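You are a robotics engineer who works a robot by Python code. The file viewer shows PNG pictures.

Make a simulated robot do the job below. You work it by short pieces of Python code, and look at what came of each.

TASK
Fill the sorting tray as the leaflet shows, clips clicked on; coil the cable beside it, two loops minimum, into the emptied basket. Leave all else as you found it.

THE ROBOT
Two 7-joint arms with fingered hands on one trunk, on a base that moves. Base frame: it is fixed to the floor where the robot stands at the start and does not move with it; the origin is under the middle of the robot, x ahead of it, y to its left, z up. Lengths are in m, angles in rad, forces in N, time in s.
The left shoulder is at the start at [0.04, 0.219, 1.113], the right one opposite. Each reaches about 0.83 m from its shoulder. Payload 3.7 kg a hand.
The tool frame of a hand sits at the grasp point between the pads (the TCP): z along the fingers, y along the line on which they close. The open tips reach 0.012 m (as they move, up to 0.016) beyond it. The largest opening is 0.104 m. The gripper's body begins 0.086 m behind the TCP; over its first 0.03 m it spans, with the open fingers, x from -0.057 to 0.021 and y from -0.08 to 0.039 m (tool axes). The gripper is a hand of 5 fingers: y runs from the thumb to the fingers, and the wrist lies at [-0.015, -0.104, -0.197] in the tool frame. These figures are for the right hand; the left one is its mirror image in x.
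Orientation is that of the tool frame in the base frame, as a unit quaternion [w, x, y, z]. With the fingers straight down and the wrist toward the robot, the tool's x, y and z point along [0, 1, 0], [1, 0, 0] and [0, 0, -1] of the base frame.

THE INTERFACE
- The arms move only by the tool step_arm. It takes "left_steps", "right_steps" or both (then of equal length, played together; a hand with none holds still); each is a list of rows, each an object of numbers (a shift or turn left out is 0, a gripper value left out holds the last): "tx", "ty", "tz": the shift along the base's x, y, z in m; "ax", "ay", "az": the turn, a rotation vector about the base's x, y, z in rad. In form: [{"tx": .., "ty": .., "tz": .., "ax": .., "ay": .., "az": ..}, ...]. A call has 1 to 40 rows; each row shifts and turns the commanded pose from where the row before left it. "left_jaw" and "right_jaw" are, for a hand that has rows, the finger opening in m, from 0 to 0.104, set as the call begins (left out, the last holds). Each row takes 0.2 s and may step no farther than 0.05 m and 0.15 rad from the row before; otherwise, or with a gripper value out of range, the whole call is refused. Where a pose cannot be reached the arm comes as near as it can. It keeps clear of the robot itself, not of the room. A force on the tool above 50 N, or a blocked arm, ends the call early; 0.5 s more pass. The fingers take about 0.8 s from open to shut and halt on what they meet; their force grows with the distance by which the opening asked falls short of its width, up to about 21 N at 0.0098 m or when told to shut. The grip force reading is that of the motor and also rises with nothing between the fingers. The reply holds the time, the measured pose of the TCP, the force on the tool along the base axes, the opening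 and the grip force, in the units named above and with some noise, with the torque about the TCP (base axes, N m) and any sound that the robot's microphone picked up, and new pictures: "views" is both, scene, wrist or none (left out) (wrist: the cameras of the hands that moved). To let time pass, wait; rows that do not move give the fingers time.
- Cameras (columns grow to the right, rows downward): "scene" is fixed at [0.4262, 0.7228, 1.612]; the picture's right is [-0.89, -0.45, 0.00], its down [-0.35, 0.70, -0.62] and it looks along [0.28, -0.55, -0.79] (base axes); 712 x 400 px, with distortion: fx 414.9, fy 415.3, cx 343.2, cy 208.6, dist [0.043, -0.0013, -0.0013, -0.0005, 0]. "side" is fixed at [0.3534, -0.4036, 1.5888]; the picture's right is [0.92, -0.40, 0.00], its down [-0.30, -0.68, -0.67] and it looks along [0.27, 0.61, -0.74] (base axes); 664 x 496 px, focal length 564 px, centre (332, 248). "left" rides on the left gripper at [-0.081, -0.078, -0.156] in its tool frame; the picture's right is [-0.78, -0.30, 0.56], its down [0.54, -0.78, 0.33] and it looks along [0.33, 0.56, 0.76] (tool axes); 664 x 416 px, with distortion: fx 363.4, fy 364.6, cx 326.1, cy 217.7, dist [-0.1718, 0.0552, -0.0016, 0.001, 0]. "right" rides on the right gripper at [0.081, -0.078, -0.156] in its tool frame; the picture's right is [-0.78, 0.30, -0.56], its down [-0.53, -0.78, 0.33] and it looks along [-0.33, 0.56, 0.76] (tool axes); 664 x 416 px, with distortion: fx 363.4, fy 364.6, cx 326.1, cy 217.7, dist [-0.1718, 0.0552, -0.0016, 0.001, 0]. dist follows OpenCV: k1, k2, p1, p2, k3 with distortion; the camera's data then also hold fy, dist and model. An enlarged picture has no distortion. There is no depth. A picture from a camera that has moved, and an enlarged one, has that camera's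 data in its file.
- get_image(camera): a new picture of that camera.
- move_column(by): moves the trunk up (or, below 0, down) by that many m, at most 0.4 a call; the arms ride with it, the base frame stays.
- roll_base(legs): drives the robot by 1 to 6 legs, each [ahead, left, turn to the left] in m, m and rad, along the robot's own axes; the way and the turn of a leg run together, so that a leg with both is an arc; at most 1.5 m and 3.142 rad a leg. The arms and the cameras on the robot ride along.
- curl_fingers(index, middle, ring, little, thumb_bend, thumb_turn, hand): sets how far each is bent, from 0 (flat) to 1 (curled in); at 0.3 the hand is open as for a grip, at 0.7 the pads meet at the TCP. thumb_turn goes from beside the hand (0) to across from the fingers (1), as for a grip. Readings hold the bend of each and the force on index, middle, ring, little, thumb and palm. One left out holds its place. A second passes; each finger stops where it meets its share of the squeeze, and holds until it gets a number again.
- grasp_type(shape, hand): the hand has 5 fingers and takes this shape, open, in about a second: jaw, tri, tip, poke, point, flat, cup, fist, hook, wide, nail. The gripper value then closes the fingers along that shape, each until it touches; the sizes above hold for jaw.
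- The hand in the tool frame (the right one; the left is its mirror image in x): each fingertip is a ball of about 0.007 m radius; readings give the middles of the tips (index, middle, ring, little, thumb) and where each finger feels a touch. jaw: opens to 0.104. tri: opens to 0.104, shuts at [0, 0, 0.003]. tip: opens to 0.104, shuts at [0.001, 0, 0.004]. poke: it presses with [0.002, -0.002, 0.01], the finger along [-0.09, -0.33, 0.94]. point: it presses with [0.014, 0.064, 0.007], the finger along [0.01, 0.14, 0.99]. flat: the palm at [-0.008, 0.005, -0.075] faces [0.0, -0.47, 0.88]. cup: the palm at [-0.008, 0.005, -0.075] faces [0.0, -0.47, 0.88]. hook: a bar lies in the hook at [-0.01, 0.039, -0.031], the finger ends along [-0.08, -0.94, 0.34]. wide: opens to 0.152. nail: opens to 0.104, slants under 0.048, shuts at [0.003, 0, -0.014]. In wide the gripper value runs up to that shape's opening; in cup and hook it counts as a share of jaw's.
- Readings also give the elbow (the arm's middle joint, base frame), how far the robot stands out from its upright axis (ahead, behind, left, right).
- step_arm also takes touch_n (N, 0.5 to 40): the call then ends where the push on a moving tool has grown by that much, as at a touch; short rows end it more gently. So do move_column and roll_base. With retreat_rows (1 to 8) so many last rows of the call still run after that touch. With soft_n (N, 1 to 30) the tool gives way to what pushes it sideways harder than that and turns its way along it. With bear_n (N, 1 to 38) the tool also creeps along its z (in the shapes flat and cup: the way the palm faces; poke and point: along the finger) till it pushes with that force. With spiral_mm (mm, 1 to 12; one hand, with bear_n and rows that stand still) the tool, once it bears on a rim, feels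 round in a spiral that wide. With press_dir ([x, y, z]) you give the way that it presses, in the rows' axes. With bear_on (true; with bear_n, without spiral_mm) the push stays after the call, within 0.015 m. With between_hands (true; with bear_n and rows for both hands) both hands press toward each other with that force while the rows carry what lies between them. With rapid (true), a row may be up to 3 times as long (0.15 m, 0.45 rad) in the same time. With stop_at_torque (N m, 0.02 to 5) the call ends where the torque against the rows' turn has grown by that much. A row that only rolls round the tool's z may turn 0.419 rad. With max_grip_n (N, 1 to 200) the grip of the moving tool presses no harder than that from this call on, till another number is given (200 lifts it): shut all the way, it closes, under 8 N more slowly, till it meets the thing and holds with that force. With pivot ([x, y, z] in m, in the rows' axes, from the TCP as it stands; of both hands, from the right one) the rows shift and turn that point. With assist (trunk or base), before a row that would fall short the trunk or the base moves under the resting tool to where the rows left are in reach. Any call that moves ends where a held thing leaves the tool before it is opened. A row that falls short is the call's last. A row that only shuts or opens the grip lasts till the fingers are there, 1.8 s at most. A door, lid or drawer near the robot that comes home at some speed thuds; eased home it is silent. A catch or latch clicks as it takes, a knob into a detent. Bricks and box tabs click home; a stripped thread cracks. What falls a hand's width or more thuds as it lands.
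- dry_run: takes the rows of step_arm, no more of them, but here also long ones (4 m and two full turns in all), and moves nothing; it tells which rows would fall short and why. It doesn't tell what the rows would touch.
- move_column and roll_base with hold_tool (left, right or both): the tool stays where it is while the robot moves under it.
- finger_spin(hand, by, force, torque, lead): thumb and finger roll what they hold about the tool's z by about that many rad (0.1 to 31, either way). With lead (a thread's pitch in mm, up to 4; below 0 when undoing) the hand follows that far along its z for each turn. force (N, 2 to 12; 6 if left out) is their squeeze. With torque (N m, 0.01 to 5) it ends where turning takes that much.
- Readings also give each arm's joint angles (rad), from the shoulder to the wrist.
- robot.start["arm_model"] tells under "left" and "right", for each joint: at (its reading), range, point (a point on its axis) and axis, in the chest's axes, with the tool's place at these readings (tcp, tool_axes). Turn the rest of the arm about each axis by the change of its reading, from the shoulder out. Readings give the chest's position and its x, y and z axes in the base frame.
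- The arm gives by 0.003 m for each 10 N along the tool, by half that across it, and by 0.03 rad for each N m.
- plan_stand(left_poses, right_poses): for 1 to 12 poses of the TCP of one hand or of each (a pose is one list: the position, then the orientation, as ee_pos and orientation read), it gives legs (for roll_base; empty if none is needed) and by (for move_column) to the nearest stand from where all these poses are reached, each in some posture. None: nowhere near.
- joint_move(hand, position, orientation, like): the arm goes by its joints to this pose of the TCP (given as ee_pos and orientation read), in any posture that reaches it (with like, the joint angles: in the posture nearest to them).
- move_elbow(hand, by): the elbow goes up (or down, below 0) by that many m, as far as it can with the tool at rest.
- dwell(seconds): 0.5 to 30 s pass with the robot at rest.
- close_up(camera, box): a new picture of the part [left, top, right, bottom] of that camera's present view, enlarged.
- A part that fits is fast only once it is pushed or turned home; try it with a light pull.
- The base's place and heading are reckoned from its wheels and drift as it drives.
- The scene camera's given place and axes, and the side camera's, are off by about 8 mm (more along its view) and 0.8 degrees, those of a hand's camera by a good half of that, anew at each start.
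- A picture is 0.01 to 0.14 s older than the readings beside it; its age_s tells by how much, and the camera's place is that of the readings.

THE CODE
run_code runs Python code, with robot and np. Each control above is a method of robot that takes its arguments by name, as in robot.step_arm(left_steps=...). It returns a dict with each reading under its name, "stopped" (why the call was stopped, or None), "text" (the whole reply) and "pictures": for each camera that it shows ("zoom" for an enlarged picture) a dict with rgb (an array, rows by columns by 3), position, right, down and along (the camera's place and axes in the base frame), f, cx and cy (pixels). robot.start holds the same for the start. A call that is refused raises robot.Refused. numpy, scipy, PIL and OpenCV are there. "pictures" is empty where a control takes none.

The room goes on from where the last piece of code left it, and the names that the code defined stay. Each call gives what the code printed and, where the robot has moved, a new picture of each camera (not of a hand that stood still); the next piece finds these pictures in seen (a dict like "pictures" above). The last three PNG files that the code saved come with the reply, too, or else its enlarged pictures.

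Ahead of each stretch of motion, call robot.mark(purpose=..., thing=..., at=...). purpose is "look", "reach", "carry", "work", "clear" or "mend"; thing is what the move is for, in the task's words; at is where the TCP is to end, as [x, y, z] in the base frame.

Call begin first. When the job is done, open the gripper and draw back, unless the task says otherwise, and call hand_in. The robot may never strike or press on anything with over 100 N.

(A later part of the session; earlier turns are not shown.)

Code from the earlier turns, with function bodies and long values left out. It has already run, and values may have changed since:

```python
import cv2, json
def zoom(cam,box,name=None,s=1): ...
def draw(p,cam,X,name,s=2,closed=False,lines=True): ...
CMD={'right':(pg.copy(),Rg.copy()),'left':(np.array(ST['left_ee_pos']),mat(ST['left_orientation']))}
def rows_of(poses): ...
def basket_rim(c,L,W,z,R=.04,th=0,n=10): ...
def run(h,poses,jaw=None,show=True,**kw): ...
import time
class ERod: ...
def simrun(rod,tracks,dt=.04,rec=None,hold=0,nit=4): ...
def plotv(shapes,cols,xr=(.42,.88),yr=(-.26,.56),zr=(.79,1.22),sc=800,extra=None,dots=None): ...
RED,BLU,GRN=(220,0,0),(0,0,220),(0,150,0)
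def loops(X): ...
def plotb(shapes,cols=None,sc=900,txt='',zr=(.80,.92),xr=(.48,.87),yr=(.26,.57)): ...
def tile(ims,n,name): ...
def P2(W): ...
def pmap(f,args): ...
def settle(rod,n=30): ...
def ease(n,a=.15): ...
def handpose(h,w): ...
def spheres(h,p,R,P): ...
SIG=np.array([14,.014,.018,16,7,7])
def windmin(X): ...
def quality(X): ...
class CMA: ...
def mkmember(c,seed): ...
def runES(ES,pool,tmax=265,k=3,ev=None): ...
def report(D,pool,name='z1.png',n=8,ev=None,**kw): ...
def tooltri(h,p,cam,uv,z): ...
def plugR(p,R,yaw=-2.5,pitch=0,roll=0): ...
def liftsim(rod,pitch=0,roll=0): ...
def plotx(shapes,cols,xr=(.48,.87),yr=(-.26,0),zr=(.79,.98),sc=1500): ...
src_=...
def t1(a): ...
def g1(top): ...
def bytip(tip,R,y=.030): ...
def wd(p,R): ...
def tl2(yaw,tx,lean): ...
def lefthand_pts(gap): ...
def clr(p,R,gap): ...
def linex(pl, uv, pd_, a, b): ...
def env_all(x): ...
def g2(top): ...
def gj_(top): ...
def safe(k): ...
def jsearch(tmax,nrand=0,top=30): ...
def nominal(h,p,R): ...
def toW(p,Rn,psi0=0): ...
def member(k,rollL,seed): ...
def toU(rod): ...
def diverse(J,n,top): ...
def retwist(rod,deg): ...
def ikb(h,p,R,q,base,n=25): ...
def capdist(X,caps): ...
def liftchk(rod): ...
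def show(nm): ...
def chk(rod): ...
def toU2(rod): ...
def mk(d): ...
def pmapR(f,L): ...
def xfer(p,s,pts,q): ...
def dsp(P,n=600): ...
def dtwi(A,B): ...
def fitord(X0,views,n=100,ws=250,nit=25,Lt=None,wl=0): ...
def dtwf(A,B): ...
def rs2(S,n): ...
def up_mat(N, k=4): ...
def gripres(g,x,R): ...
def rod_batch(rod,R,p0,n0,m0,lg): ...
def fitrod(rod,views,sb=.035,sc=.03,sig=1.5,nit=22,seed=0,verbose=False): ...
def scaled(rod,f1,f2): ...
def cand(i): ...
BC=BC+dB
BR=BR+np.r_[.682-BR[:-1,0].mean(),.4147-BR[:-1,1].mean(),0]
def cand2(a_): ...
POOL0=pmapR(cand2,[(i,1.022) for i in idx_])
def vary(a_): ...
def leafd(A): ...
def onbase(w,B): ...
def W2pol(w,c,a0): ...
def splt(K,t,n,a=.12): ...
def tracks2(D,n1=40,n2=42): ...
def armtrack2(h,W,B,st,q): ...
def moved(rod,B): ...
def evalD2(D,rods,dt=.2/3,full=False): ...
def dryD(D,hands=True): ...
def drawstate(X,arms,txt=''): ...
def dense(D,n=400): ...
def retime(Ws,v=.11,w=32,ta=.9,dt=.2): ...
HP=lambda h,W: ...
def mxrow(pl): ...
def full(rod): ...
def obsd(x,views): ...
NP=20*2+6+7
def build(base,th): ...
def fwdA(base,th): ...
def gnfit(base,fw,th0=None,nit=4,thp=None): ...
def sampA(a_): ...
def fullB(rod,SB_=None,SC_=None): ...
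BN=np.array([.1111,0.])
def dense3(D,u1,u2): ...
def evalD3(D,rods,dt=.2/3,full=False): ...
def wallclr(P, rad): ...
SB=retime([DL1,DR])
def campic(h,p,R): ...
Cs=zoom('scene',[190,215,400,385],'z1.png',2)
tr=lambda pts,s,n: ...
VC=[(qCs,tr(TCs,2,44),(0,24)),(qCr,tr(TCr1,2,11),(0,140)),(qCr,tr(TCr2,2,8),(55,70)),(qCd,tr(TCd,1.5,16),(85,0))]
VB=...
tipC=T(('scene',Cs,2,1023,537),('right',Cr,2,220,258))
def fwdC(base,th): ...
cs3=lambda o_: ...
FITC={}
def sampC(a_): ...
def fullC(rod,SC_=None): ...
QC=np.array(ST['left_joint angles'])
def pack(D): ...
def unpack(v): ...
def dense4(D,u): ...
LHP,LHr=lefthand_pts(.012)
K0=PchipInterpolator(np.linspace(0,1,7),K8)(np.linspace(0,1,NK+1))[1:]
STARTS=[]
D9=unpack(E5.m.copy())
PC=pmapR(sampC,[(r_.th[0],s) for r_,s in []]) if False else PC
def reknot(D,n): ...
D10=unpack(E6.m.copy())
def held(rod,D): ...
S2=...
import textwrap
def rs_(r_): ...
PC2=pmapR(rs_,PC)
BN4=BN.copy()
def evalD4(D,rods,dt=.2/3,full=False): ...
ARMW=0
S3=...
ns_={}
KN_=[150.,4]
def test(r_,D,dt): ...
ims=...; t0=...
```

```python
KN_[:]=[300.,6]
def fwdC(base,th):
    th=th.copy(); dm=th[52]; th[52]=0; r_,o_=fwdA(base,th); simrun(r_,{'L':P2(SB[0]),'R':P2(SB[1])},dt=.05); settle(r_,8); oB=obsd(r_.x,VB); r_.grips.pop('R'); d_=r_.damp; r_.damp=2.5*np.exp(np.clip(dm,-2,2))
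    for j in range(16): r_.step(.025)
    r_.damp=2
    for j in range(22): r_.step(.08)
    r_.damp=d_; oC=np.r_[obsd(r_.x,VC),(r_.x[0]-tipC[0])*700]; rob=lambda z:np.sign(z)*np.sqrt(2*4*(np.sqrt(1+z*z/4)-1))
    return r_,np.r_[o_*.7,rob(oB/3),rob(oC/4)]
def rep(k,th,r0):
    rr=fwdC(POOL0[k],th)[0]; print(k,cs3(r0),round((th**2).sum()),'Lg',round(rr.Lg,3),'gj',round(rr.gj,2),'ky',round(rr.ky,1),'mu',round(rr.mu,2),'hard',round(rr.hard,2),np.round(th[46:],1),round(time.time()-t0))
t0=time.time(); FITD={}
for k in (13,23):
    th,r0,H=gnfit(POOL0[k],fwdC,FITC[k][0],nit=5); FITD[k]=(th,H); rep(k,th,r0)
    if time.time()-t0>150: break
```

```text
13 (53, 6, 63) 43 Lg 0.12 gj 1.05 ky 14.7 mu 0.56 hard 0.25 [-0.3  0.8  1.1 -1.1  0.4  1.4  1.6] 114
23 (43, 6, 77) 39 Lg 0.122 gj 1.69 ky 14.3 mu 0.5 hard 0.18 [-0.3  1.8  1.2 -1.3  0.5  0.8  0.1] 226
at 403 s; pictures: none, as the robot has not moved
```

```python
t0=time.time()
def transfer(k):
    # start family k from its own fit, with the material values of the best fit
    th=(FITC[k][0] if k in FITC else FITD[13][0]).copy(); b0,b1=POOL0[13],POOL0[k]; p=FITD[13][0][46:]
    th[46]=p[0]*.7+3*np.log(b0.Lg/b1.Lg)/.2*.7; th[47]=p[1]+np.log(b0.gj/b1.gj)/.35*.8; th[48]=p[2]+np.log(b0.ky/b1.ky)/.35; th[49]=p[3]; th[52]=p[6]; return th
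for k in (0,11):
    th,r0,H=gnfit(POOL0[k],fwdC,transfer(k),nit=5); FITD[k]=(th,H); rep(k,th,r0)
    if time.time()-t0>150: break
draw(Cs,'scene',[fwdC(POOL0[k],v[0])[0].x for k,v in FITD.items()],'z1.png')
```

```text
0 (60, 9, 194) 37 Lg 0.107 gj 1.69 ky 14.8 mu 0.48 hard 0.5 [ 0.3  2.   0.  -1.4  2.1  0.6 -1.1] 111
11 (64, 12, 77) 39 Lg 0.12 gj 1.31 ky 15.5 mu 0.58 hard 0.2 [-0.6  1.7  1.4 -1.   0.6  1.  -0. ] 257
at 403 s; pictures: z1.png
```

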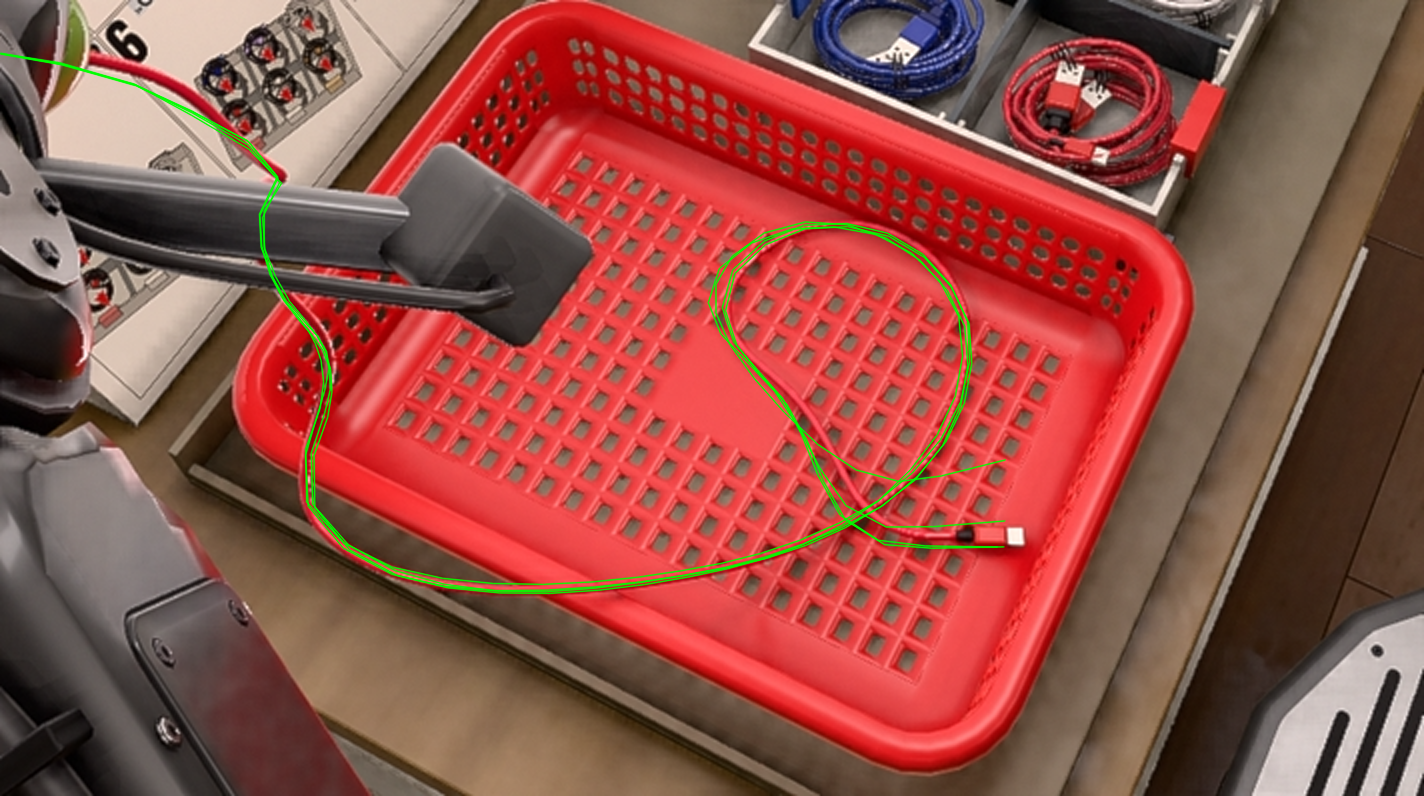

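```python
def sampD(a_):
    k,s=a_; th,H=FITD[k]; g=np.random.default_rng(s); t=th+np.linalg.solve(np.linalg.cholesky(H).T,g.normal(size=NP))*.9*(s%30>0); r_,o_=fwdC(POOL0[k],t); r_.th=(k,t); r_.cost=(o_**2).sum(); return r_
SD=pmapR(sampD,[(k,30*i+s) for i,k in enumerate((13,23,11,0)) for s in range(30 if k else 12)]); PD=[]
for k,n in ((13,10),(23,9),(11,9),(0,4)): PD+=sorted([r_ for r_ in SD if r_.th[0]==k],key=lambda r_:r_.cost)[:n]
for i,r_ in enumerate(PD):
    g=np.random.default_rng(i); r_.mu*=np.exp(g.uniform(-.2,.12)); r_.ky*=np.exp(g.uniform(-.08,.28))
    if i%5==4: r_.grips['L']['swivel']=1.25*r_.K[10,0]*r_.lv[10]*12
PD=pmapR(rs_,PD); print([(r_.th[0],round(r_.cost),round(r_.mu,2),round(r_.ky)) for r_ in PD])
def release(rod):
    rod.grips.pop('L'); rod.damp=1.
    for j in range(16): rod.step(.025)
    for j in range(12): rod.step(.09)
def evalD4(D,rods,dt=.2/3,full=False):
    WL2=dense4(D,ease(48,.1)); AL2,pen=armtrack2('left',WL2,BN4,3,QC); pen*=ARMW
    cl=0
    for w in WL2[26::2]:
        p,R=handpose('left',w); P_=p+LHP@R.T
        if P_[:,2].min()<.9: cl=max(cl,(.009-wallclr(P_,LHr)).max(),(.8145-(P_[:,2]-LHr)).max())
    pen+=cl*25+np.abs(np.diff(WL2[:,:3],2,axis=0)).sum()*1.+np.abs(np.diff(WL2[:,3:],2,axis=0)).sum()*.002
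    Q=[]; outs=[]
    for rod in rods:
        rod=rod.clone(); o2=[rod.x.copy()]+simrun(rod,{'L':P2(WL2)},dt=dt,rec=1,hold=4); release(rod)
        b_=np.hypot(rod.O0[:,0],rod.O0[:,1]); c=max((b_[1:]+b_[:-1]).max()-1.4,0)*1.2
        for k,_,_,A in AL2:
            X=o2[k][:-9]; X=X[X[:,2]>.826]
            if len(X): c+=max(.015-(np.linalg.norm(X[:,None]-A[None,:,:3],axis=2)-A[:,3]).min(),0)*5
        Q.append(quality(rod.x)-c); outs.append((None,o2,rod.x.copy(),c))
    return (np.array(Q),pen,outs,AL2) if full else (np.array(Q),pen)
def unpack(v):
    K=v.reshape(-1,6)*SIG; K[:,4]=np.clip(K[:,4],-25,35); K[:,5]=np.clip(K[:,5],-40,40); K[:,1]=np.abs(K[:,1]); K[-1,2]=np.clip(K[-1,2],.821,.84); K[:-1,2]=np.maximum(K[:-1,2],.83); K[-1,4:]=np.clip(K[-1,4:],[-22,-40],[18,38]); return dict(L2=K)
ARMW=1.5; t0=time.time(); TR=[]; g=np.random.default_rng(1); sub=[PD[i] for i in (0,10,19)]
def mkK(a1,rho,psi,eps,rol,rho2,back):
    K=K0.copy(); da=a1-K[-1,0]; f=np.array([0,0,.1,.25,.45,.75,1]); K[:,0]+=da*f; K[:,3]+=(psi-K[-1,3])*np.linspace(0,1,8)[1:]; K[-1,1]=rho; K[-2,1]=rho2; K[-1,2]=.828; K[-2,2]=.86; K[:,4]+=(eps-K[-1,4])*f; K[:,5]+=(rol-K[-1,5])*f
    K[-2,0]+=back; return dict(L2=K)
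while time.time()-t0<185:
    ar=[(g.uniform(-500,-380),g.uniform(.03,.09),g.uniform(-145,-60),g.uniform(-15,15),g.uniform(-35,30),g.uniform(.01,.07),g.uniform(-70,10)) for i in range(8)]
    TR+=[(q.mean(),p,a_) for (q,p),a_ in zip(pmap(lambda a_:evalD4(mkK(*a_),sub),ar),ar)]
TR.sort(key=lambda t:-(t[0]-t[1]*.5)); print(len(TR))
for q,p,a_ in TR[:14]: print(round(q,2),round(p,2),np.round(a_,3))
```

```text
[(13, 110, np.float64(0.57), 17), (13, 122, np.float64(0.54), 19), (13, 127, np.float64(0.54), 16), (13, 137, np.float64(0.48), 15), (13, 138, np.float64(0.66), 17), (13, 144, np.float64(0.59), 19), (13, 146, np.float64(0.57), 16), (13, 148, np.float64(0.53), 18), (13, 149, np.float64(0.48), 18), (13, 150, np.float64(0.58), 15), (23, 120, np.float64(0.57), 16), (23, 126, np.float64(0.42), 16), (23, 131, np.float64(0.43), 17), (23, 151, np.float64(0.57), 17), (23, 157, np.float64(0.51), 13), (23, 163, np.float64(0.5), 18), (23, 175, np.float64(0.49), 14), (23, 179, np.float64(0.55), 12), (23, 179, np.float64(0.47), 16), (11, 124, np.float64(0.5), 21), (11, 153, np.float64(0.52), 17), (11, 153, np.float64(0.62), 17), (11, 165, np.float64(0.55), 15), (11, 178, np.float64(0.55), 18), (11, 183, np.float64(0.56), 16), (11, 191, np.float64(0.51), 13), (11, 197, np.float64(0.55), 15), (11, 215, np.float64(0.56), 17), (0, 263, np.float64(0.52), 19), (0, 284, np.float64(0.41), 14), (0, 288, np.float64(0.41), 18), (0, 289, np.float64(0.55), 13)]
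168
3.21 0.36 [-468.134    0.042 -113.761  -14.521   -6.509    0.013  -50.423]
3.09 0.5 [-464.298    0.053 -130.717  -12.75    21.628    0.062  -33.134]
3.0 0.33 [-381.95     0.03  -113.903  -13.247    6.601    0.013  -64.527]
2.94 0.34 [-478.571    0.054 -144.505   -7.125   -7.623    0.016  -19.347]
2.93 0.35 [-461.029    0.077 -140.34    -8.223   18.631    0.047  -29.054]
3.02 0.55 [-459.572    0.071 -126.44    -4.459  -10.024    0.024  -67.195]
2.91 0.32 [-433.962    0.063 -102.586   -2.266    2.421    0.068  -33.354]
2.9 0.32 [-460.78     0.073 -117.79     5.808    0.009    0.063  -11.331]
2.88 0.31 [-456.435    0.083 -127.364    1.849   15.558    0.066   -0.122]
2.96 0.56 [-465.463    0.088 -122.558    6.425   27.675    0.056  -13.247]
2.84 0.36 [-439.724    0.032 -136.292    0.718   20.641    0.036  -69.702]
2.83 0.4 [-383.37     0.073  -70.877   -6.847    8.223    0.066  -66.422]
2.81 0.37 [-401.645    0.071  -78.097   -9.252   17.154    0.021  -63.476]
2.76 0.3 [-455.377    0.059 -134.152   -8.325    1.533    0.033   -6.668]
at 403 s; pictures: none, as the robot has not moved
```

```python
E8=CMA(pack(reknot(mkK(*TR[0][2]),8)),sig=.9,lam=20); runES(E8,PD,tmax=280,k=2,ev=evalD4)
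```

```text
18 [[2.38 1.5  2.09 1.56 2.32 2.14 1.79 1.57 1.68 1.93 2.43 2.15]
 [3.1  2.63 2.94 2.72 2.87 2.83 3.02 2.84 2.84 2.61 2.95 2.76]]
at 403 s; pictures: none, as the robot has not moved
```

```python
runES(E8,PD,tmax=280,k=2,ev=evalD4)
```

```text
38 [[2.36 2.28 2.23 2.27 2.48 1.87 2.62 2.39 2.58 2.03 2.63 2.18]
 [2.91 2.81 3.1  3.09 3.02 2.95 3.04 2.96 3.06 2.93 3.12 3.11]]
at 403 s; pictures: none, as the robot has not moved
```

```python
runES(E8,PD,tmax=280,k=2,ev=evalD4)
```

```text
57 [[2.79 2.02 2.23 1.97 1.94 2.72 2.66 2.52 2.57 2.76 2.1  2.1 ]
 [3.11 3.09 3.05 2.94 2.37 3.15 3.3  3.1  3.06 3.06 2.98 2.86]]
at 403 s; pictures: none, as the robot has not moved
```

```python
E8.sig=.7; runES(E8,PD,tmax=280,k=3,ev=evalD4)
```

```text
68 [[2.1  2.21 2.54 2.73 2.63 2.61 2.44 2.7  2.71 2.78 2.71 2.87]
 [2.86 3.08 3.01 3.1  3.13 3.05 2.96 3.35 3.06 3.18 3.26 3.13]]
at 403 s; pictures: none, as the robot has not moved
```

```python
def report4(D,pool,n=8,name='z1.png',ev=None):
    o=pmap(lambda r:(lambda a:(a[0][0],a[1],a[2][0][2],a[2][0][3],a[2][0][1][-1]))((ev or evalD4)(D,[r],full=True)),pool)
    print('Q',np.round([a[0] for a in o],1),'mean',np.mean([a[0] for a in o]).round(2),'pen',round(o[0][1],2),'c',np.mean([a[3] for a in o]).round(2)); print(np.round(D['L2'],3).tolist())
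    tile([plotb([a[4],a[2]],txt=str(np.round(loops(a[2])[:2],2)),sc=520,zr=(.8,.89)) for a in o],n,name)
runES(E8,PD,tmax=255,k=3,ev=evalD4); report4(unpack(E8.m.copy()),PD)
```

```text
79 [[2.87 2.74 2.93 2.77 2.8  2.64 2.64 2.78 3.01 2.76 2.59 2.79]
 [3.13 3.28 3.27 3.18 3.11 3.21 3.16 3.15 3.28 3.16 3.09 3.08]]
Q [3.6 3.2 3.8 3.8 3.5 3.7 3.5 3.9 2.8 3.7 3.9 3.3 3.7 3.6 3.7 3.7 3.7 3.8 3.8 3.9 3.8 4.1 3.8 3.9 3.8 3.8 3.8 3.8 3.6 3.8 3.7 3.4] mean 3.68 pen 0.52 c 0.03
[[22.695, 0.124, 1.185, 16.796, 25.253, -25.2], [-21.337, 0.081, 1.178, 11.446, 27.468, -28.249], [-87.947, 0.047, 1.138, -10.036, 11.428, -14.301], [-156.085, 0.077, 1.072, -17.972, -0.074, -8.145], [-222.177, 0.076, 1.017, -28.243, -8.24, -4.921], [-332.423, 0.033, 0.978, -16.859, -21.373, -4.273], [-470.824, 0.049, 0.882, -26.498, -17.11, -1.301], [-434.378, 0.052, 0.84, -113.769, -6.591, 5.117]]
at 403 s; pictures: z1.png
```

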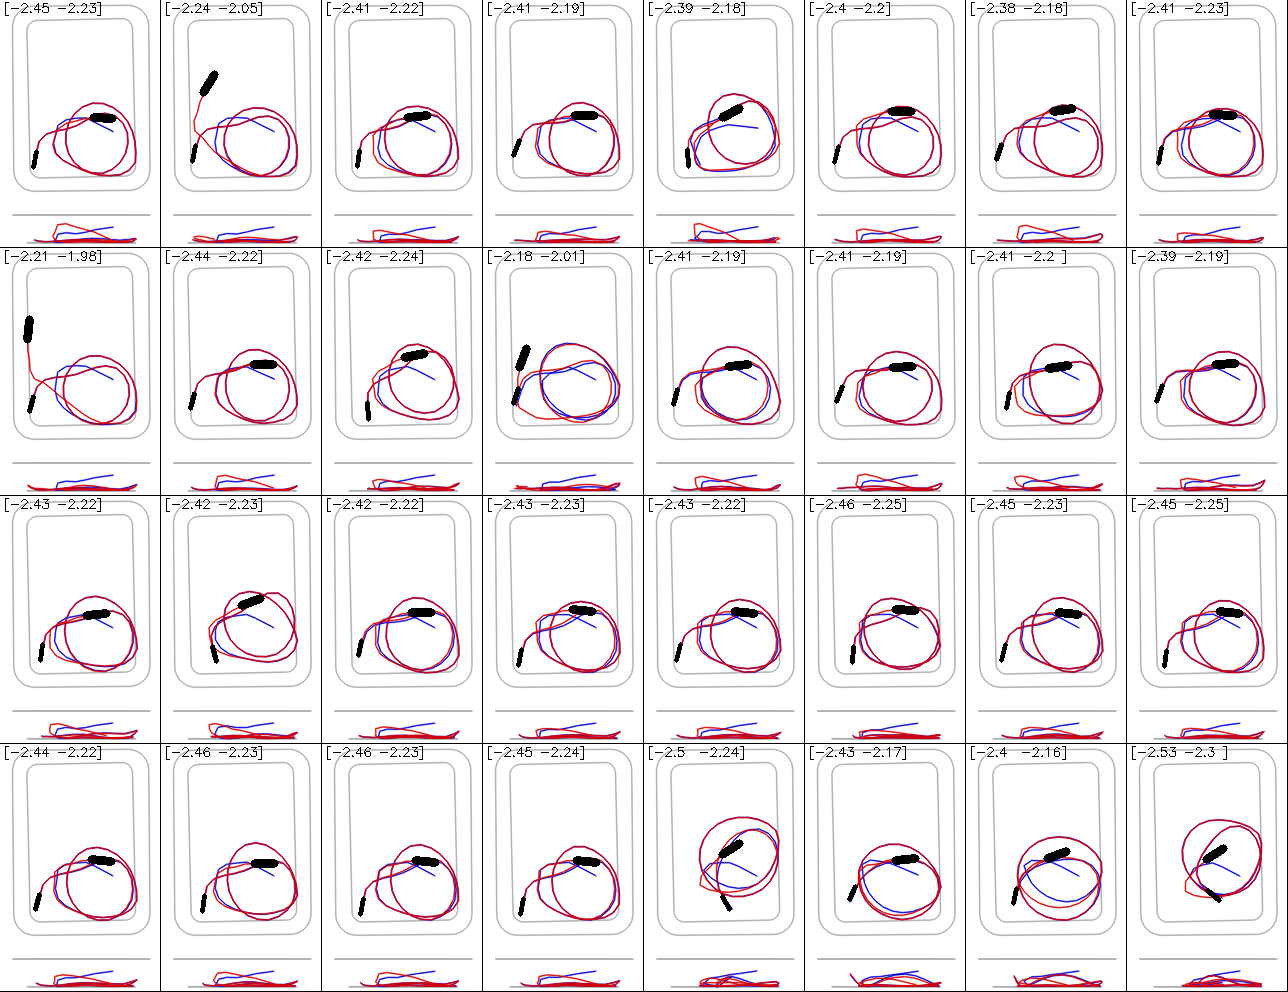

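```python
PDX=PD+[PD[i] for i in (1,8,11,4,5,6,15,28)]; E8.sig=.55; runES(E8,PDX,tmax=280,k=3,ev=evalD4)
```

```text
88 [[2.76 2.59 2.79 2.84 2.9  2.85 2.73 2.69 3.02 2.88 3.12 2.85]
 [3.16 3.09 3.08 3.13 3.11 3.12 3.12 3.08 3.28 3.17 3.31 3.19]]
at 403 s; pictures: none, as the robot has not moved
```

```python
runES(E8,PDX,tmax=280,k=3,ev=evalD4)
```

```text
98 [[3.12 2.85 2.99 2.81 2.8  2.88 3.05 2.84 3.16 3.11 2.81 2.73]
 [3.31 3.19 3.24 3.2  3.18 3.03 3.33 3.27 3.38 3.3  3.19 3.  ]]
at 403 s; pictures: none, as the robot has not moved
```

```python
runES(E8,PDX,tmax=280,k=3,ev=evalD4)
```

```text
109 [[2.73 2.98 2.53 2.84 2.83 3.05 3.03 2.82 2.36 2.81 2.62 2.92]
 [3.   3.25 3.29 3.15 3.27 3.28 3.33 3.18 3.28 3.14 3.35 3.15]]
at 403 s; pictures: none, as the robot has not moved
```

```python
E8.sig=.4; runES(E8,PDX,tmax=250,k=3,ev=evalD4); D11=unpack(E8.m.copy()); report4(D11,PD)
Q,pen,outs,AL2=evalD4(D11,PD[:1],full=True); o2_=outs[0][1]
def drawstate2(X,A,txt=''):
    sc=620; im=plotv([X],[RED],xr=(.45,.82),yr=(.24,.6),zr=(.8,1.1),sc=sc,extra=[BR,basket_rim(BC,.303,.203,.8125,.02,1.3)]); H1=int(.37*sc)
    for s in A[:9]:
        cv2.circle(im,(int((.6-s[1])*sc),int((.82-s[0])*sc)),int(s[3]*sc),(0,150,0),1); cv2.circle(im,(int((.6-s[1])*sc),H1+int((1.1-s[2])*sc)),int(s[3]*sc),(0,150,0),1)
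    cv2.putText(im,txt,(3,12),0,.42,(0,0,0)); return im
tile([drawstate2(o2_[a_[0]],a_[3],str(a_[0])) for a_ in AL2[3:]],7,'z2.png'); print(np.round([a_[1] for a_ in AL2],2)[::2])
```

```text
121 [[2.85 3.06 3.2  3.09 3.15 3.07 2.62 3.22 3.12 3.29 3.09 2.29]
 [3.45 3.29 3.3  3.19 3.3  3.3  3.31 3.35 3.32 3.41 3.39 3.23]]
Q [3.6 3.3 3.8 3.8 3.8 3.7 3.  3.9 2.8 3.7 3.8 3.6 3.6 3.7 3.9 3.7 3.8 3.6 3.8 3.9 3.8 4.  3.9 3.9 3.8 3.9 3.8 3.9 3.9 3.9 2.7 3.8] mean 3.7 pen 0.51 c 0.02
[[34.72, 0.137, 1.2, 37.838, 25.104, -29.891], [-22.349, 0.068, 1.183, 11.506, 10.877, -29.153], [-99.962, 0.049, 1.126, -2.384, 3.017, -18.153], [-173.647, 0.07, 1.069, -27.358, -3.603, -8.665], [-221.075, 0.077, 1.018, -23.391, -14.244, -5.489], [-363.154, 0.035, 0.961, -19.862, -19.594, -0.432], [-462.087, 0.074, 0.896, -23.596, -17.045, -4.851], [-447.785, 0.053, 0.84, -121.549, -8.871, 0.249]]
[[ 1.87  1.11 -1.4   1.45  1.94 -1.02 -0.73]
 [ 1.71  1.2  -1.37  1.74  1.89 -0.72 -0.69]
 [ 1.58  1.01 -1.27  1.69  2.22 -0.84 -0.89]
 [ 1.52  0.92 -1.26  1.76  2.24 -1.08 -0.86]
 [ 1.44  0.87 -1.28  1.73  2.28 -1.5  -1.12]
 [ 1.38  0.87 -1.36  1.51  2.22 -1.66 -1.19]
 [ 1.37  0.42 -1.45  0.95  2.12 -1.66 -1.27]
 [ 1.23  0.32 -1.47  1.03  2.03 -1.62 -1.49]
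 [ 1.45  0.   -2.05  0.99  1.88 -1.75 -2.68]]
at 403 s; pictures: z1.png, z2.png
```

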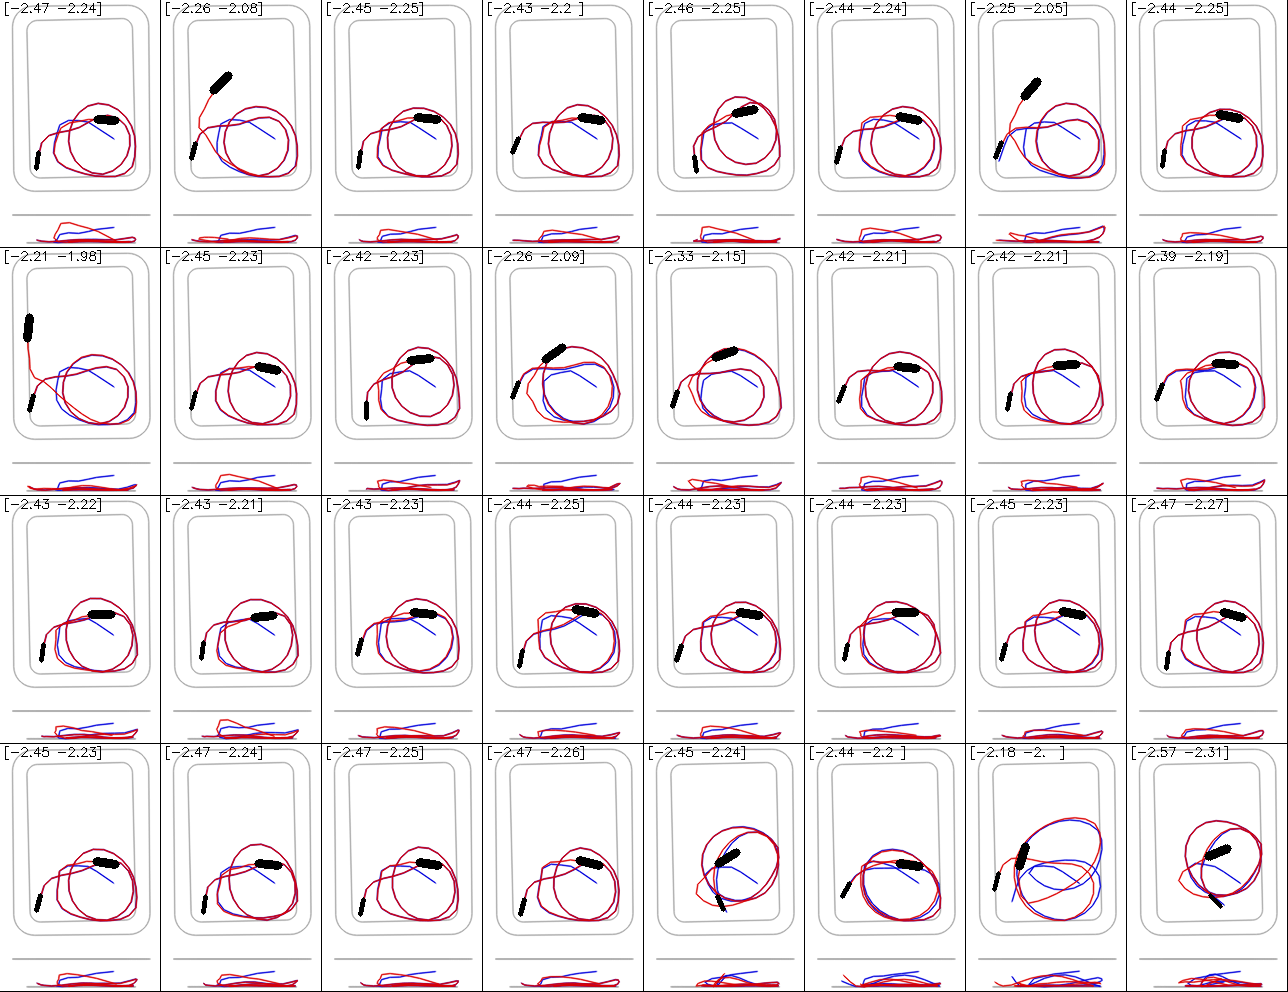

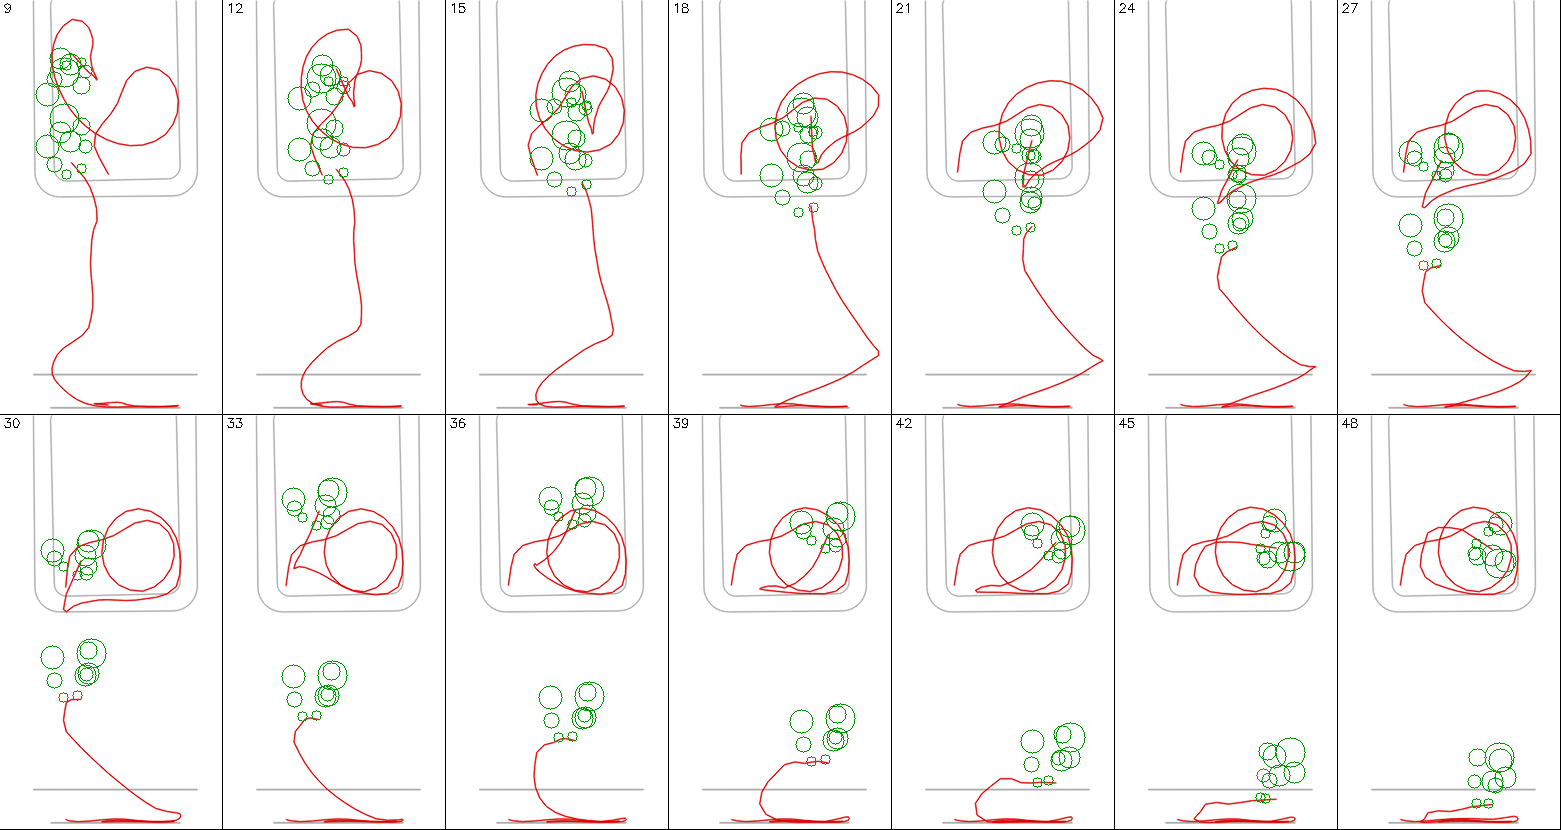

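```python
DL2=dense4(D11,np.linspace(0,1,401)); kC=268
SC1=retime([DL2[:kC+1]],v=.13,w=36)[0]; SC2=retime([DL2[kC:]],v=.11,w=36)[0]; print(len(SC1),len(SC2),mxrow([CMD['left']]+HP('left',SC1)[1:]),mxrow(HP('left',SC2)),np.round(SC1[-1],3),np.round(SC2[-1],3))
def fullD(rod):
    rod=rod.clone(); o=simrun(rod,{'L':P2(SC1)},hold=25,rec=1); xa=rod.x.copy(); simrun(rod,{'L':P2(SC2)},hold=20); xd=rod.x.copy(); release(rod); return xa,xd,rod.x.copy(),min(X[X[:,2]<.88][:,1].min() for X in o)
PRD=pmap(fullD,PD); print(np.round([quality(p[2]) for p in PRD],1),np.round([p[3] for p in PRD],3)); tile([plotb([p[0],p[2]],txt=str(np.round(loops(p[2])[:2],2)),sc=520,zr=(.8,.89)) for p in PRD],8,'z1.png')
L_=[CMD['left']]+HP('left',SC1)[2::2]+HP('left',SC2)[::2]+HP('left',SC2)[-1:]; print(len(L_),robot.dry_run(left_steps=rows_of(L_))['text'])
```

```text
28 30 (np.float64(0.0264), np.float64(0.137)) (np.float64(0.0236), np.float64(0.134)) [  0.608   0.486   0.998 -21.798 -16.875  -3.42 ] [   0.617    0.369    0.84  -121.549   -8.871    0.249]
[3.6 3.2 3.8 3.8 3.8 3.7 3.3 3.9 2.9 3.7 3.8 3.7 3.6 3.7 3.9 3.7 3.8 3.6 3.8 3.9 3.8 3.9 3.9 3.9 3.8 3.9 3.8 3.9 3.5 3.9 3.8 4. ] [0.275 0.278 0.28  0.276 0.277 0.28  0.277 0.28  0.277 0.275 0.279 0.278 0.28  0.282 0.281 0.282 0.285 0.275 0.283 0.275 0.272 0.302 0.276 0.277 0.276 0.274
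 0.276 0.279 0.303 0.273 0.29  0.302]
30 every row is in reach
left fingertips at the last pose, as now bent (base frame): [[0.609, 0.372, 0.839], [0.614, 0.348, 0.896], [0.606, 0.332, 0.9], [0.601, 0.32, 0.904], [0.625, 0.362, 0.84]]
at 403 s; pictures: scene, side, z1.png
```

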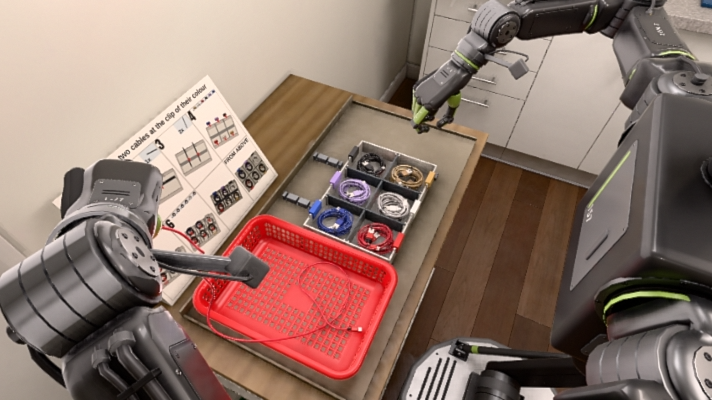

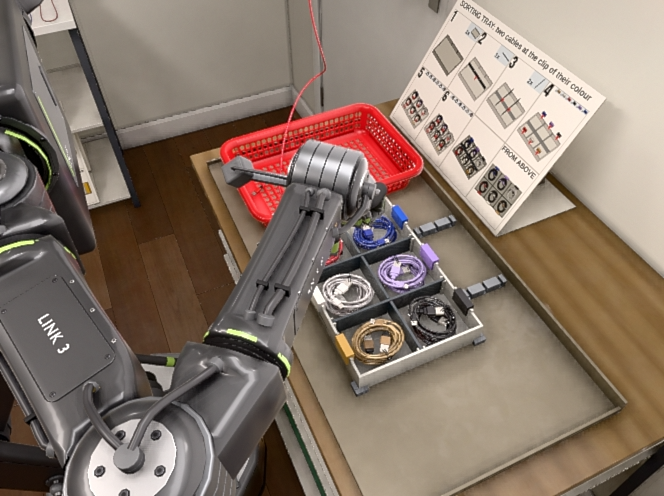

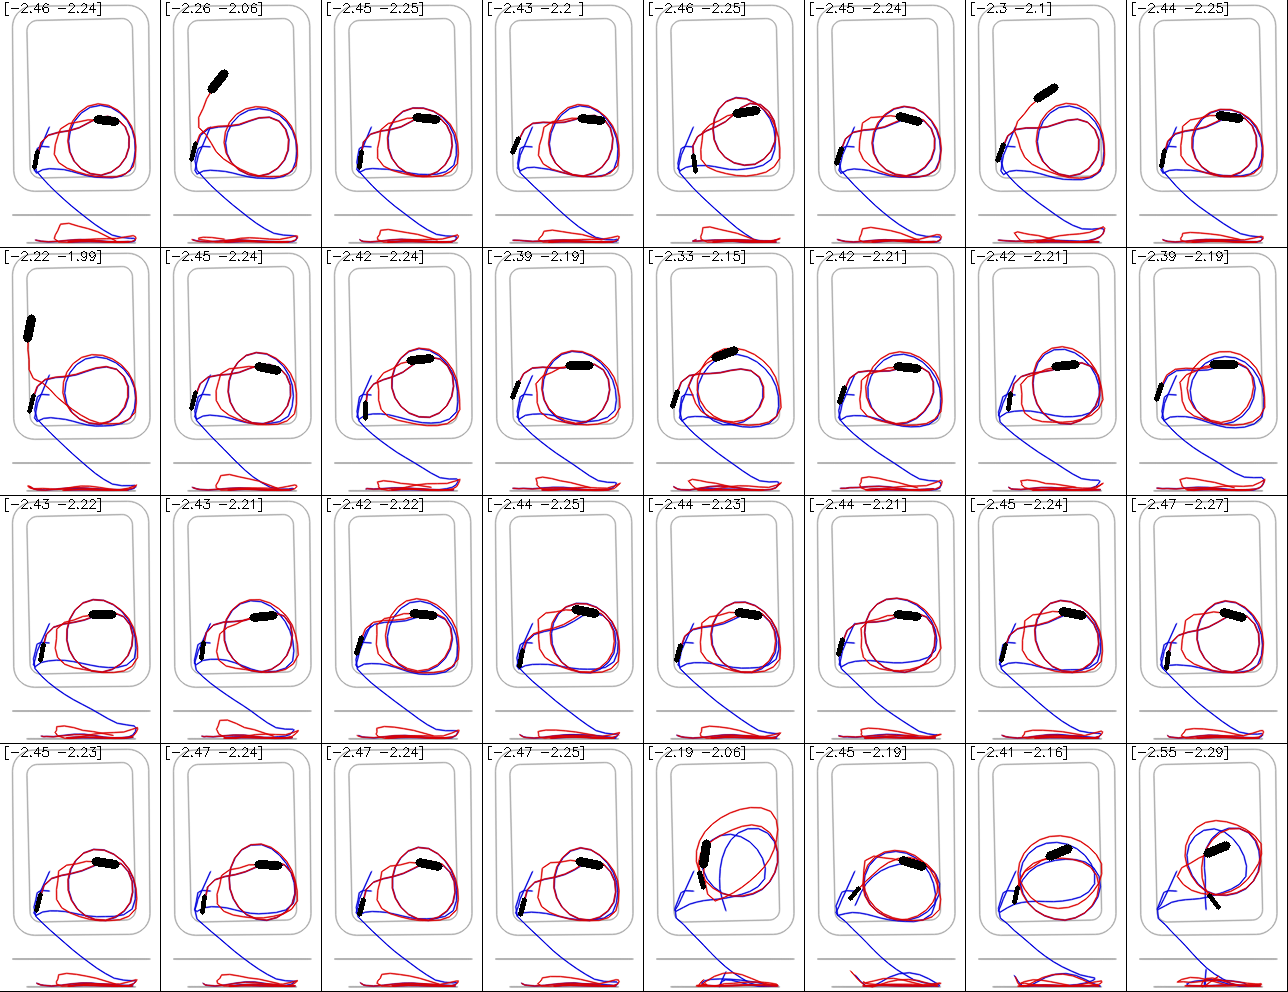

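```python
u_=np.linspace(0,1,401); DL2b=dense4(D11,u_)
for dy,dz in ((.018,0),(.03,0),(.018,.015),(.035,.01)):
    bump=np.exp(-((u_-.46)/.17)**2); DL2=DL2b.copy(); DL2[:,1]+=dy*(bump-bump[0]*(1-u_)); DL2[:,2]+=dz*np.exp(-((u_-.5)/.12)**2)
    SC1=retime([DL2[:kC+1]],v=.13,w=36)[0]; SC2=retime([DL2[kC:]],v=.11,w=36)[0]; PRD=pmap(fullD,PD); q_=np.array([quality(p[2]) for p in PRD]); y_=np.array([p[3] for p in PRD]); print(dy,dz,np.round(q_,1),q_.mean().round(2),np.round(np.percentile(y_,[0,25,50,75]),3))
```

```text
0.018 0 [3.6 3.4 3.8 3.8 3.6 3.7 3.5 3.9 3.2 3.7 3.7 3.7 3.6 3.7 3.9 3.7 3.8 3.5 3.8 3.9 3.8 3.9 3.9 3.9 3.8 3.9 3.8 3.9 3.4 3.8 2.2 3.6] 3.67 [0.276 0.281 0.283 0.288]
0.03 0 [3.5 3.8 3.8 3.8 3.6 3.7 3.5 3.9 3.8 3.7 3.7 3.7 3.6 3.6 3.8 3.2 3.8 3.3 3.7 3.5 3.8 3.8 3.9 3.9 3.9 3.9 3.8 3.9 3.3 3.8 0.9 3.6] 3.61 [0.28  0.283 0.285 0.306]
0.018 0.015 [ 1.6  3.8  3.8  3.8  3.6  3.7  2.5  3.9  2.9  3.6  3.4  3.5 -0.6  0.6  3.9  0.9  3.7  3.5  1.2  3.9  3.8  4.   3.9  3.9  3.8  3.9  3.8  3.9  2.9  3.8  1.
  3.6] 3.11 [0.279 0.282 0.285 0.29 ]
0.035 0.01 [3.6 3.1 3.8 3.8 3.8 3.7 3.5 3.9 3.1 3.8 3.6 3.3 3.7 0.3 3.6 0.9 3.8 3.4 1.  3.5 3.8 3.7 3.9 3.9 3.9 3.9 3.9 3.9 1.8 3.8 1.  3.6] 3.26 [0.285 0.288 0.293 0.312]
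at 403 s; pictures: none, as the robot has not moved
```

```python
def mod(dx,dy,dz):
    bump=np.exp(-((u_-.46)/.17)**2); DL2=DL2b.copy(); DL2[:,1]+=dy*(bump-bump[0]*(1-u_)); DL2[:,0]+=dx*(bump-bump[0]*(1-u_)); DL2[:,2]+=dz*np.exp(-((u_-.5)/.12)**2); return DL2
for dx,dy,dz in ((0,.022,-.012),(0,.022,-.025),(.015,.022,-.01),(-.015,.022,-.01),(0,.04,-.015),(0,.018,.015)):
    DL2=mod(dx,dy,dz); SC1=retime([DL2[:kC+1]],v=.13,w=36)[0]; SC2=retime([DL2[kC:]],v=.11,w=36)[0]; PRD=pmap(fullD,PD); q_=np.array([quality(p[2]) for p in PRD]); y_=np.array([p[3] for p in PRD]); print(dx,dy,dz,np.round(q_,1),q_.mean().round(2),np.round(np.percentile(y_,[0,25,50,75]),3))
tile([plotb([PRD[i][0],PRD[i][2]],txt=str(i),sc=520,zr=(.8,.95)) for i in np.argsort(q_)[:8]],8,'z1.png')
```

```text
0 0.022 -0.012 [3.5 3.  3.8 3.8 3.8 3.7 3.5 3.9 3.8 3.7 3.9 3.8 3.6 3.7 3.8 3.7 3.8 3.9 3.8 3.9 3.8 3.8 3.9 3.9 3.9 3.8 3.8 3.9 3.4 3.8 2.3 3.9] 3.71 [0.274 0.279 0.282 0.293]
0 0.022 -0.025 [3.5 3.8 3.9 3.8 3.8 3.7 3.5 3.9 3.8 3.7 3.8 3.4 3.6 3.7 3.7 3.7 3.8 3.4 3.8 3.9 3.8 3.8 3.9 3.9 3.9 3.8 3.8 3.9 1.9 3.9 2.6 3.8] 3.66 [0.272 0.276 0.279 0.292]
0.015 0.022 -0.01 [3.5 3.8 3.5 3.8 3.6 3.7 3.3 3.9 3.7 3.8 3.6 2.9 3.8 3.7 3.3 3.7 3.8 3.4 3.9 3.8 3.8 3.7 3.9 3.9 3.9 3.8 3.8 3.9 1.9 3.8 1.  3.8] 3.55 [0.276 0.28  0.283 0.303]
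-0.015 0.022 -0.01 [ 3.6  3.4  3.8  3.8  3.8  3.7  3.2  3.9  2.9  3.7  3.8  3.7 -0.   3.6  3.9  3.1  3.8  3.5  3.7  3.8  3.8  3.9  3.9  3.9  3.8  3.9  3.8  3.9  3.4  3.8  2.9
  3.6] 3.53 [0.277 0.279 0.281 0.285]
0 0.04 -0.015 [3.5 3.1 3.8 3.8 3.8 3.7 3.3 3.9 3.8 3.8 3.5 3.7 3.7 3.7 3.4 3.6 3.4 3.3 3.8 3.9 3.8 3.7 3.9 3.9 3.9 3.8 3.8 3.9 1.3 3.8 1.3 3.8] 3.55 [0.28  0.287 0.294 0.313]
0 0.018 0.015 [ 1.6  3.8  3.8  3.8  3.6  3.7  2.5  3.9  2.9  3.6  3.4  3.5 -0.6  0.6  3.9  0.9  3.7  3.5  1.2  3.9  3.8  4.   3.9  3.9  3.8  3.9  3.8  3.9  2.9  3.8  1.
  3.6] 3.11 [0.279 0.282 0.285 0.29 ]
at 403 s; pictures: z1.png
```

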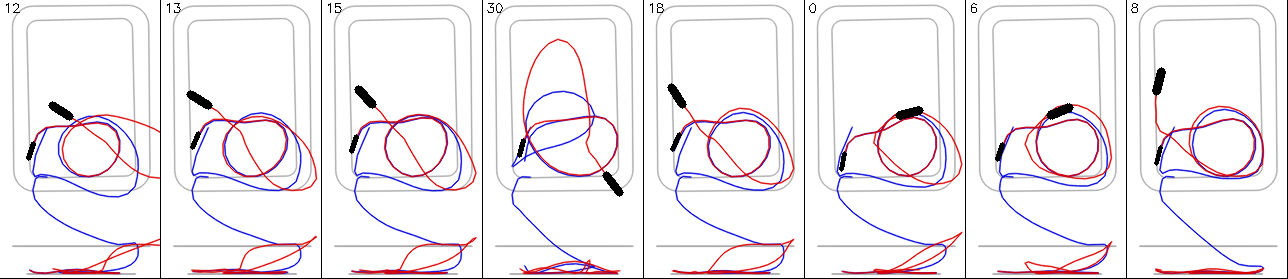

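```python
DL2=mod(0,.024,-.013); SC1=retime([DL2[:kC+1]],v=.13,w=36)[0]; SC2=retime([DL2[kC:]],v=.11,w=36)[0]; PRD=pmap(fullD,PD); print(np.mean([quality(p[2]) for p in PRD]))
pl=[CMD['left']]+HP('left',SC1)[1:]; print(mxrow(pl)); d=robot.dry_run(left_steps=rows_of(pl)); print(d['text'])
if d['text'].startswith('every row is in reach'):
    robot.mark(purpose='work',thing='loose cable (second loop)',at=[float(x) for x in pl[-1][0]])
    r=run('left',pl); print(r['left_touch'])
```

```text
3.668258472867639
(np.float64(0.0256), np.float64(0.134))
every row is in reach
left fingertips at the last pose, as now bent (base frame): [[0.603, 0.481, 0.997], [0.634, 0.492, 1.049], [0.652, 0.486, 1.051], [0.665, 0.484, 1.053], [0.61, 0.499, 0.996]]
left t 409.9 pos [0.6097, 0.4927, 0.9996] rpy [ -17.1   -3.5 -110.8] F [0.6, 0.1, 0.2] M [0.03, 0.0, 0.01] gap 0.0035 g 3.5 [1.6, 0.1, 0.1, 0.0, 1.6, 0.0] q [ 1.52  0.76 -1.59  1.26  2.29 -1.66 -1.33]
  | left joints allow a turn about the tool's z of: [1.396, -4.363]
   err mm [-1.  -2.8  0.9] deg [-0.15  0.32 -0.03]
[[-0.0005, 0.0092, 0.0028], None, None, None, [-0.0009, 0.0015, 0.0033]]
at 410 s; pictures: scene, left, side
```

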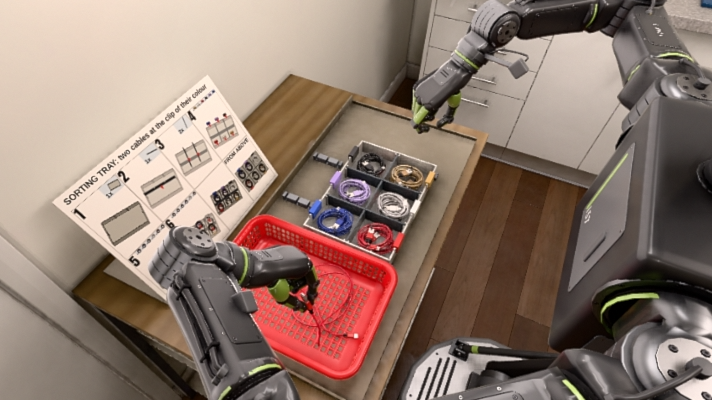

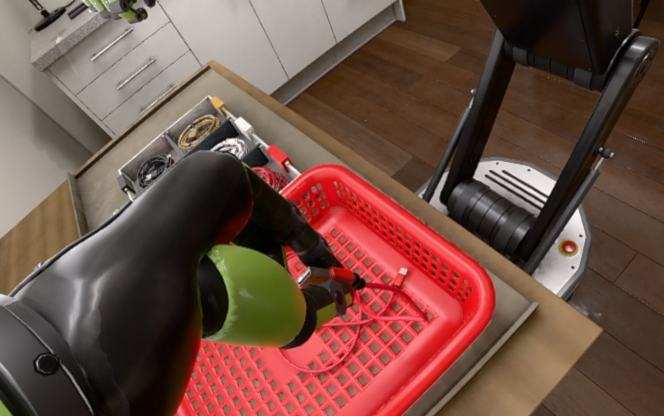

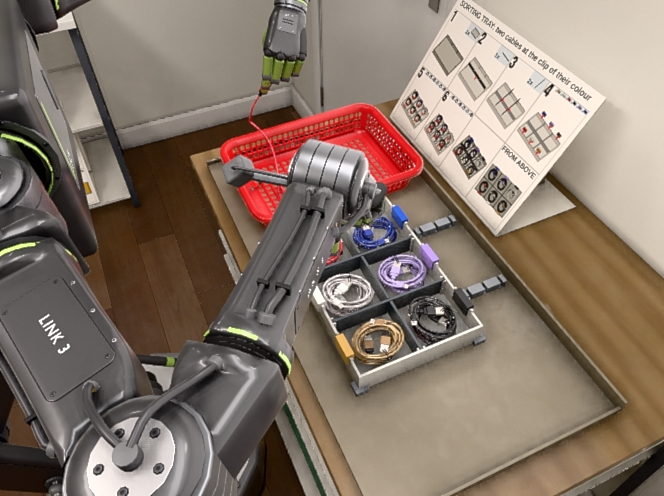

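```python
El=zoom('left',[260,230,450,385],'z1.png',2); Es=zoom('scene',[250,235,400,365],'z2.png',2); Er=zoom('right',[110,0,300,110],'z3.png',2); Ed=zoom('side',[220,55,330,175]); print(r['left_fingertips'],r['left_bend'])
```

```text
[[-0.0014, 0.0113, 0.004], [0.0083, -0.0043, -0.0547], [0.0254, -0.005, -0.0615], [0.0368, -0.0068, -0.0678], [-0.0013, -0.0037, 0.0019]] [0.67, 0.98, 1.0, 1.0, 0.7, 1.0]
at 410 s; pictures: z1.png, z2.png, z3.png
```

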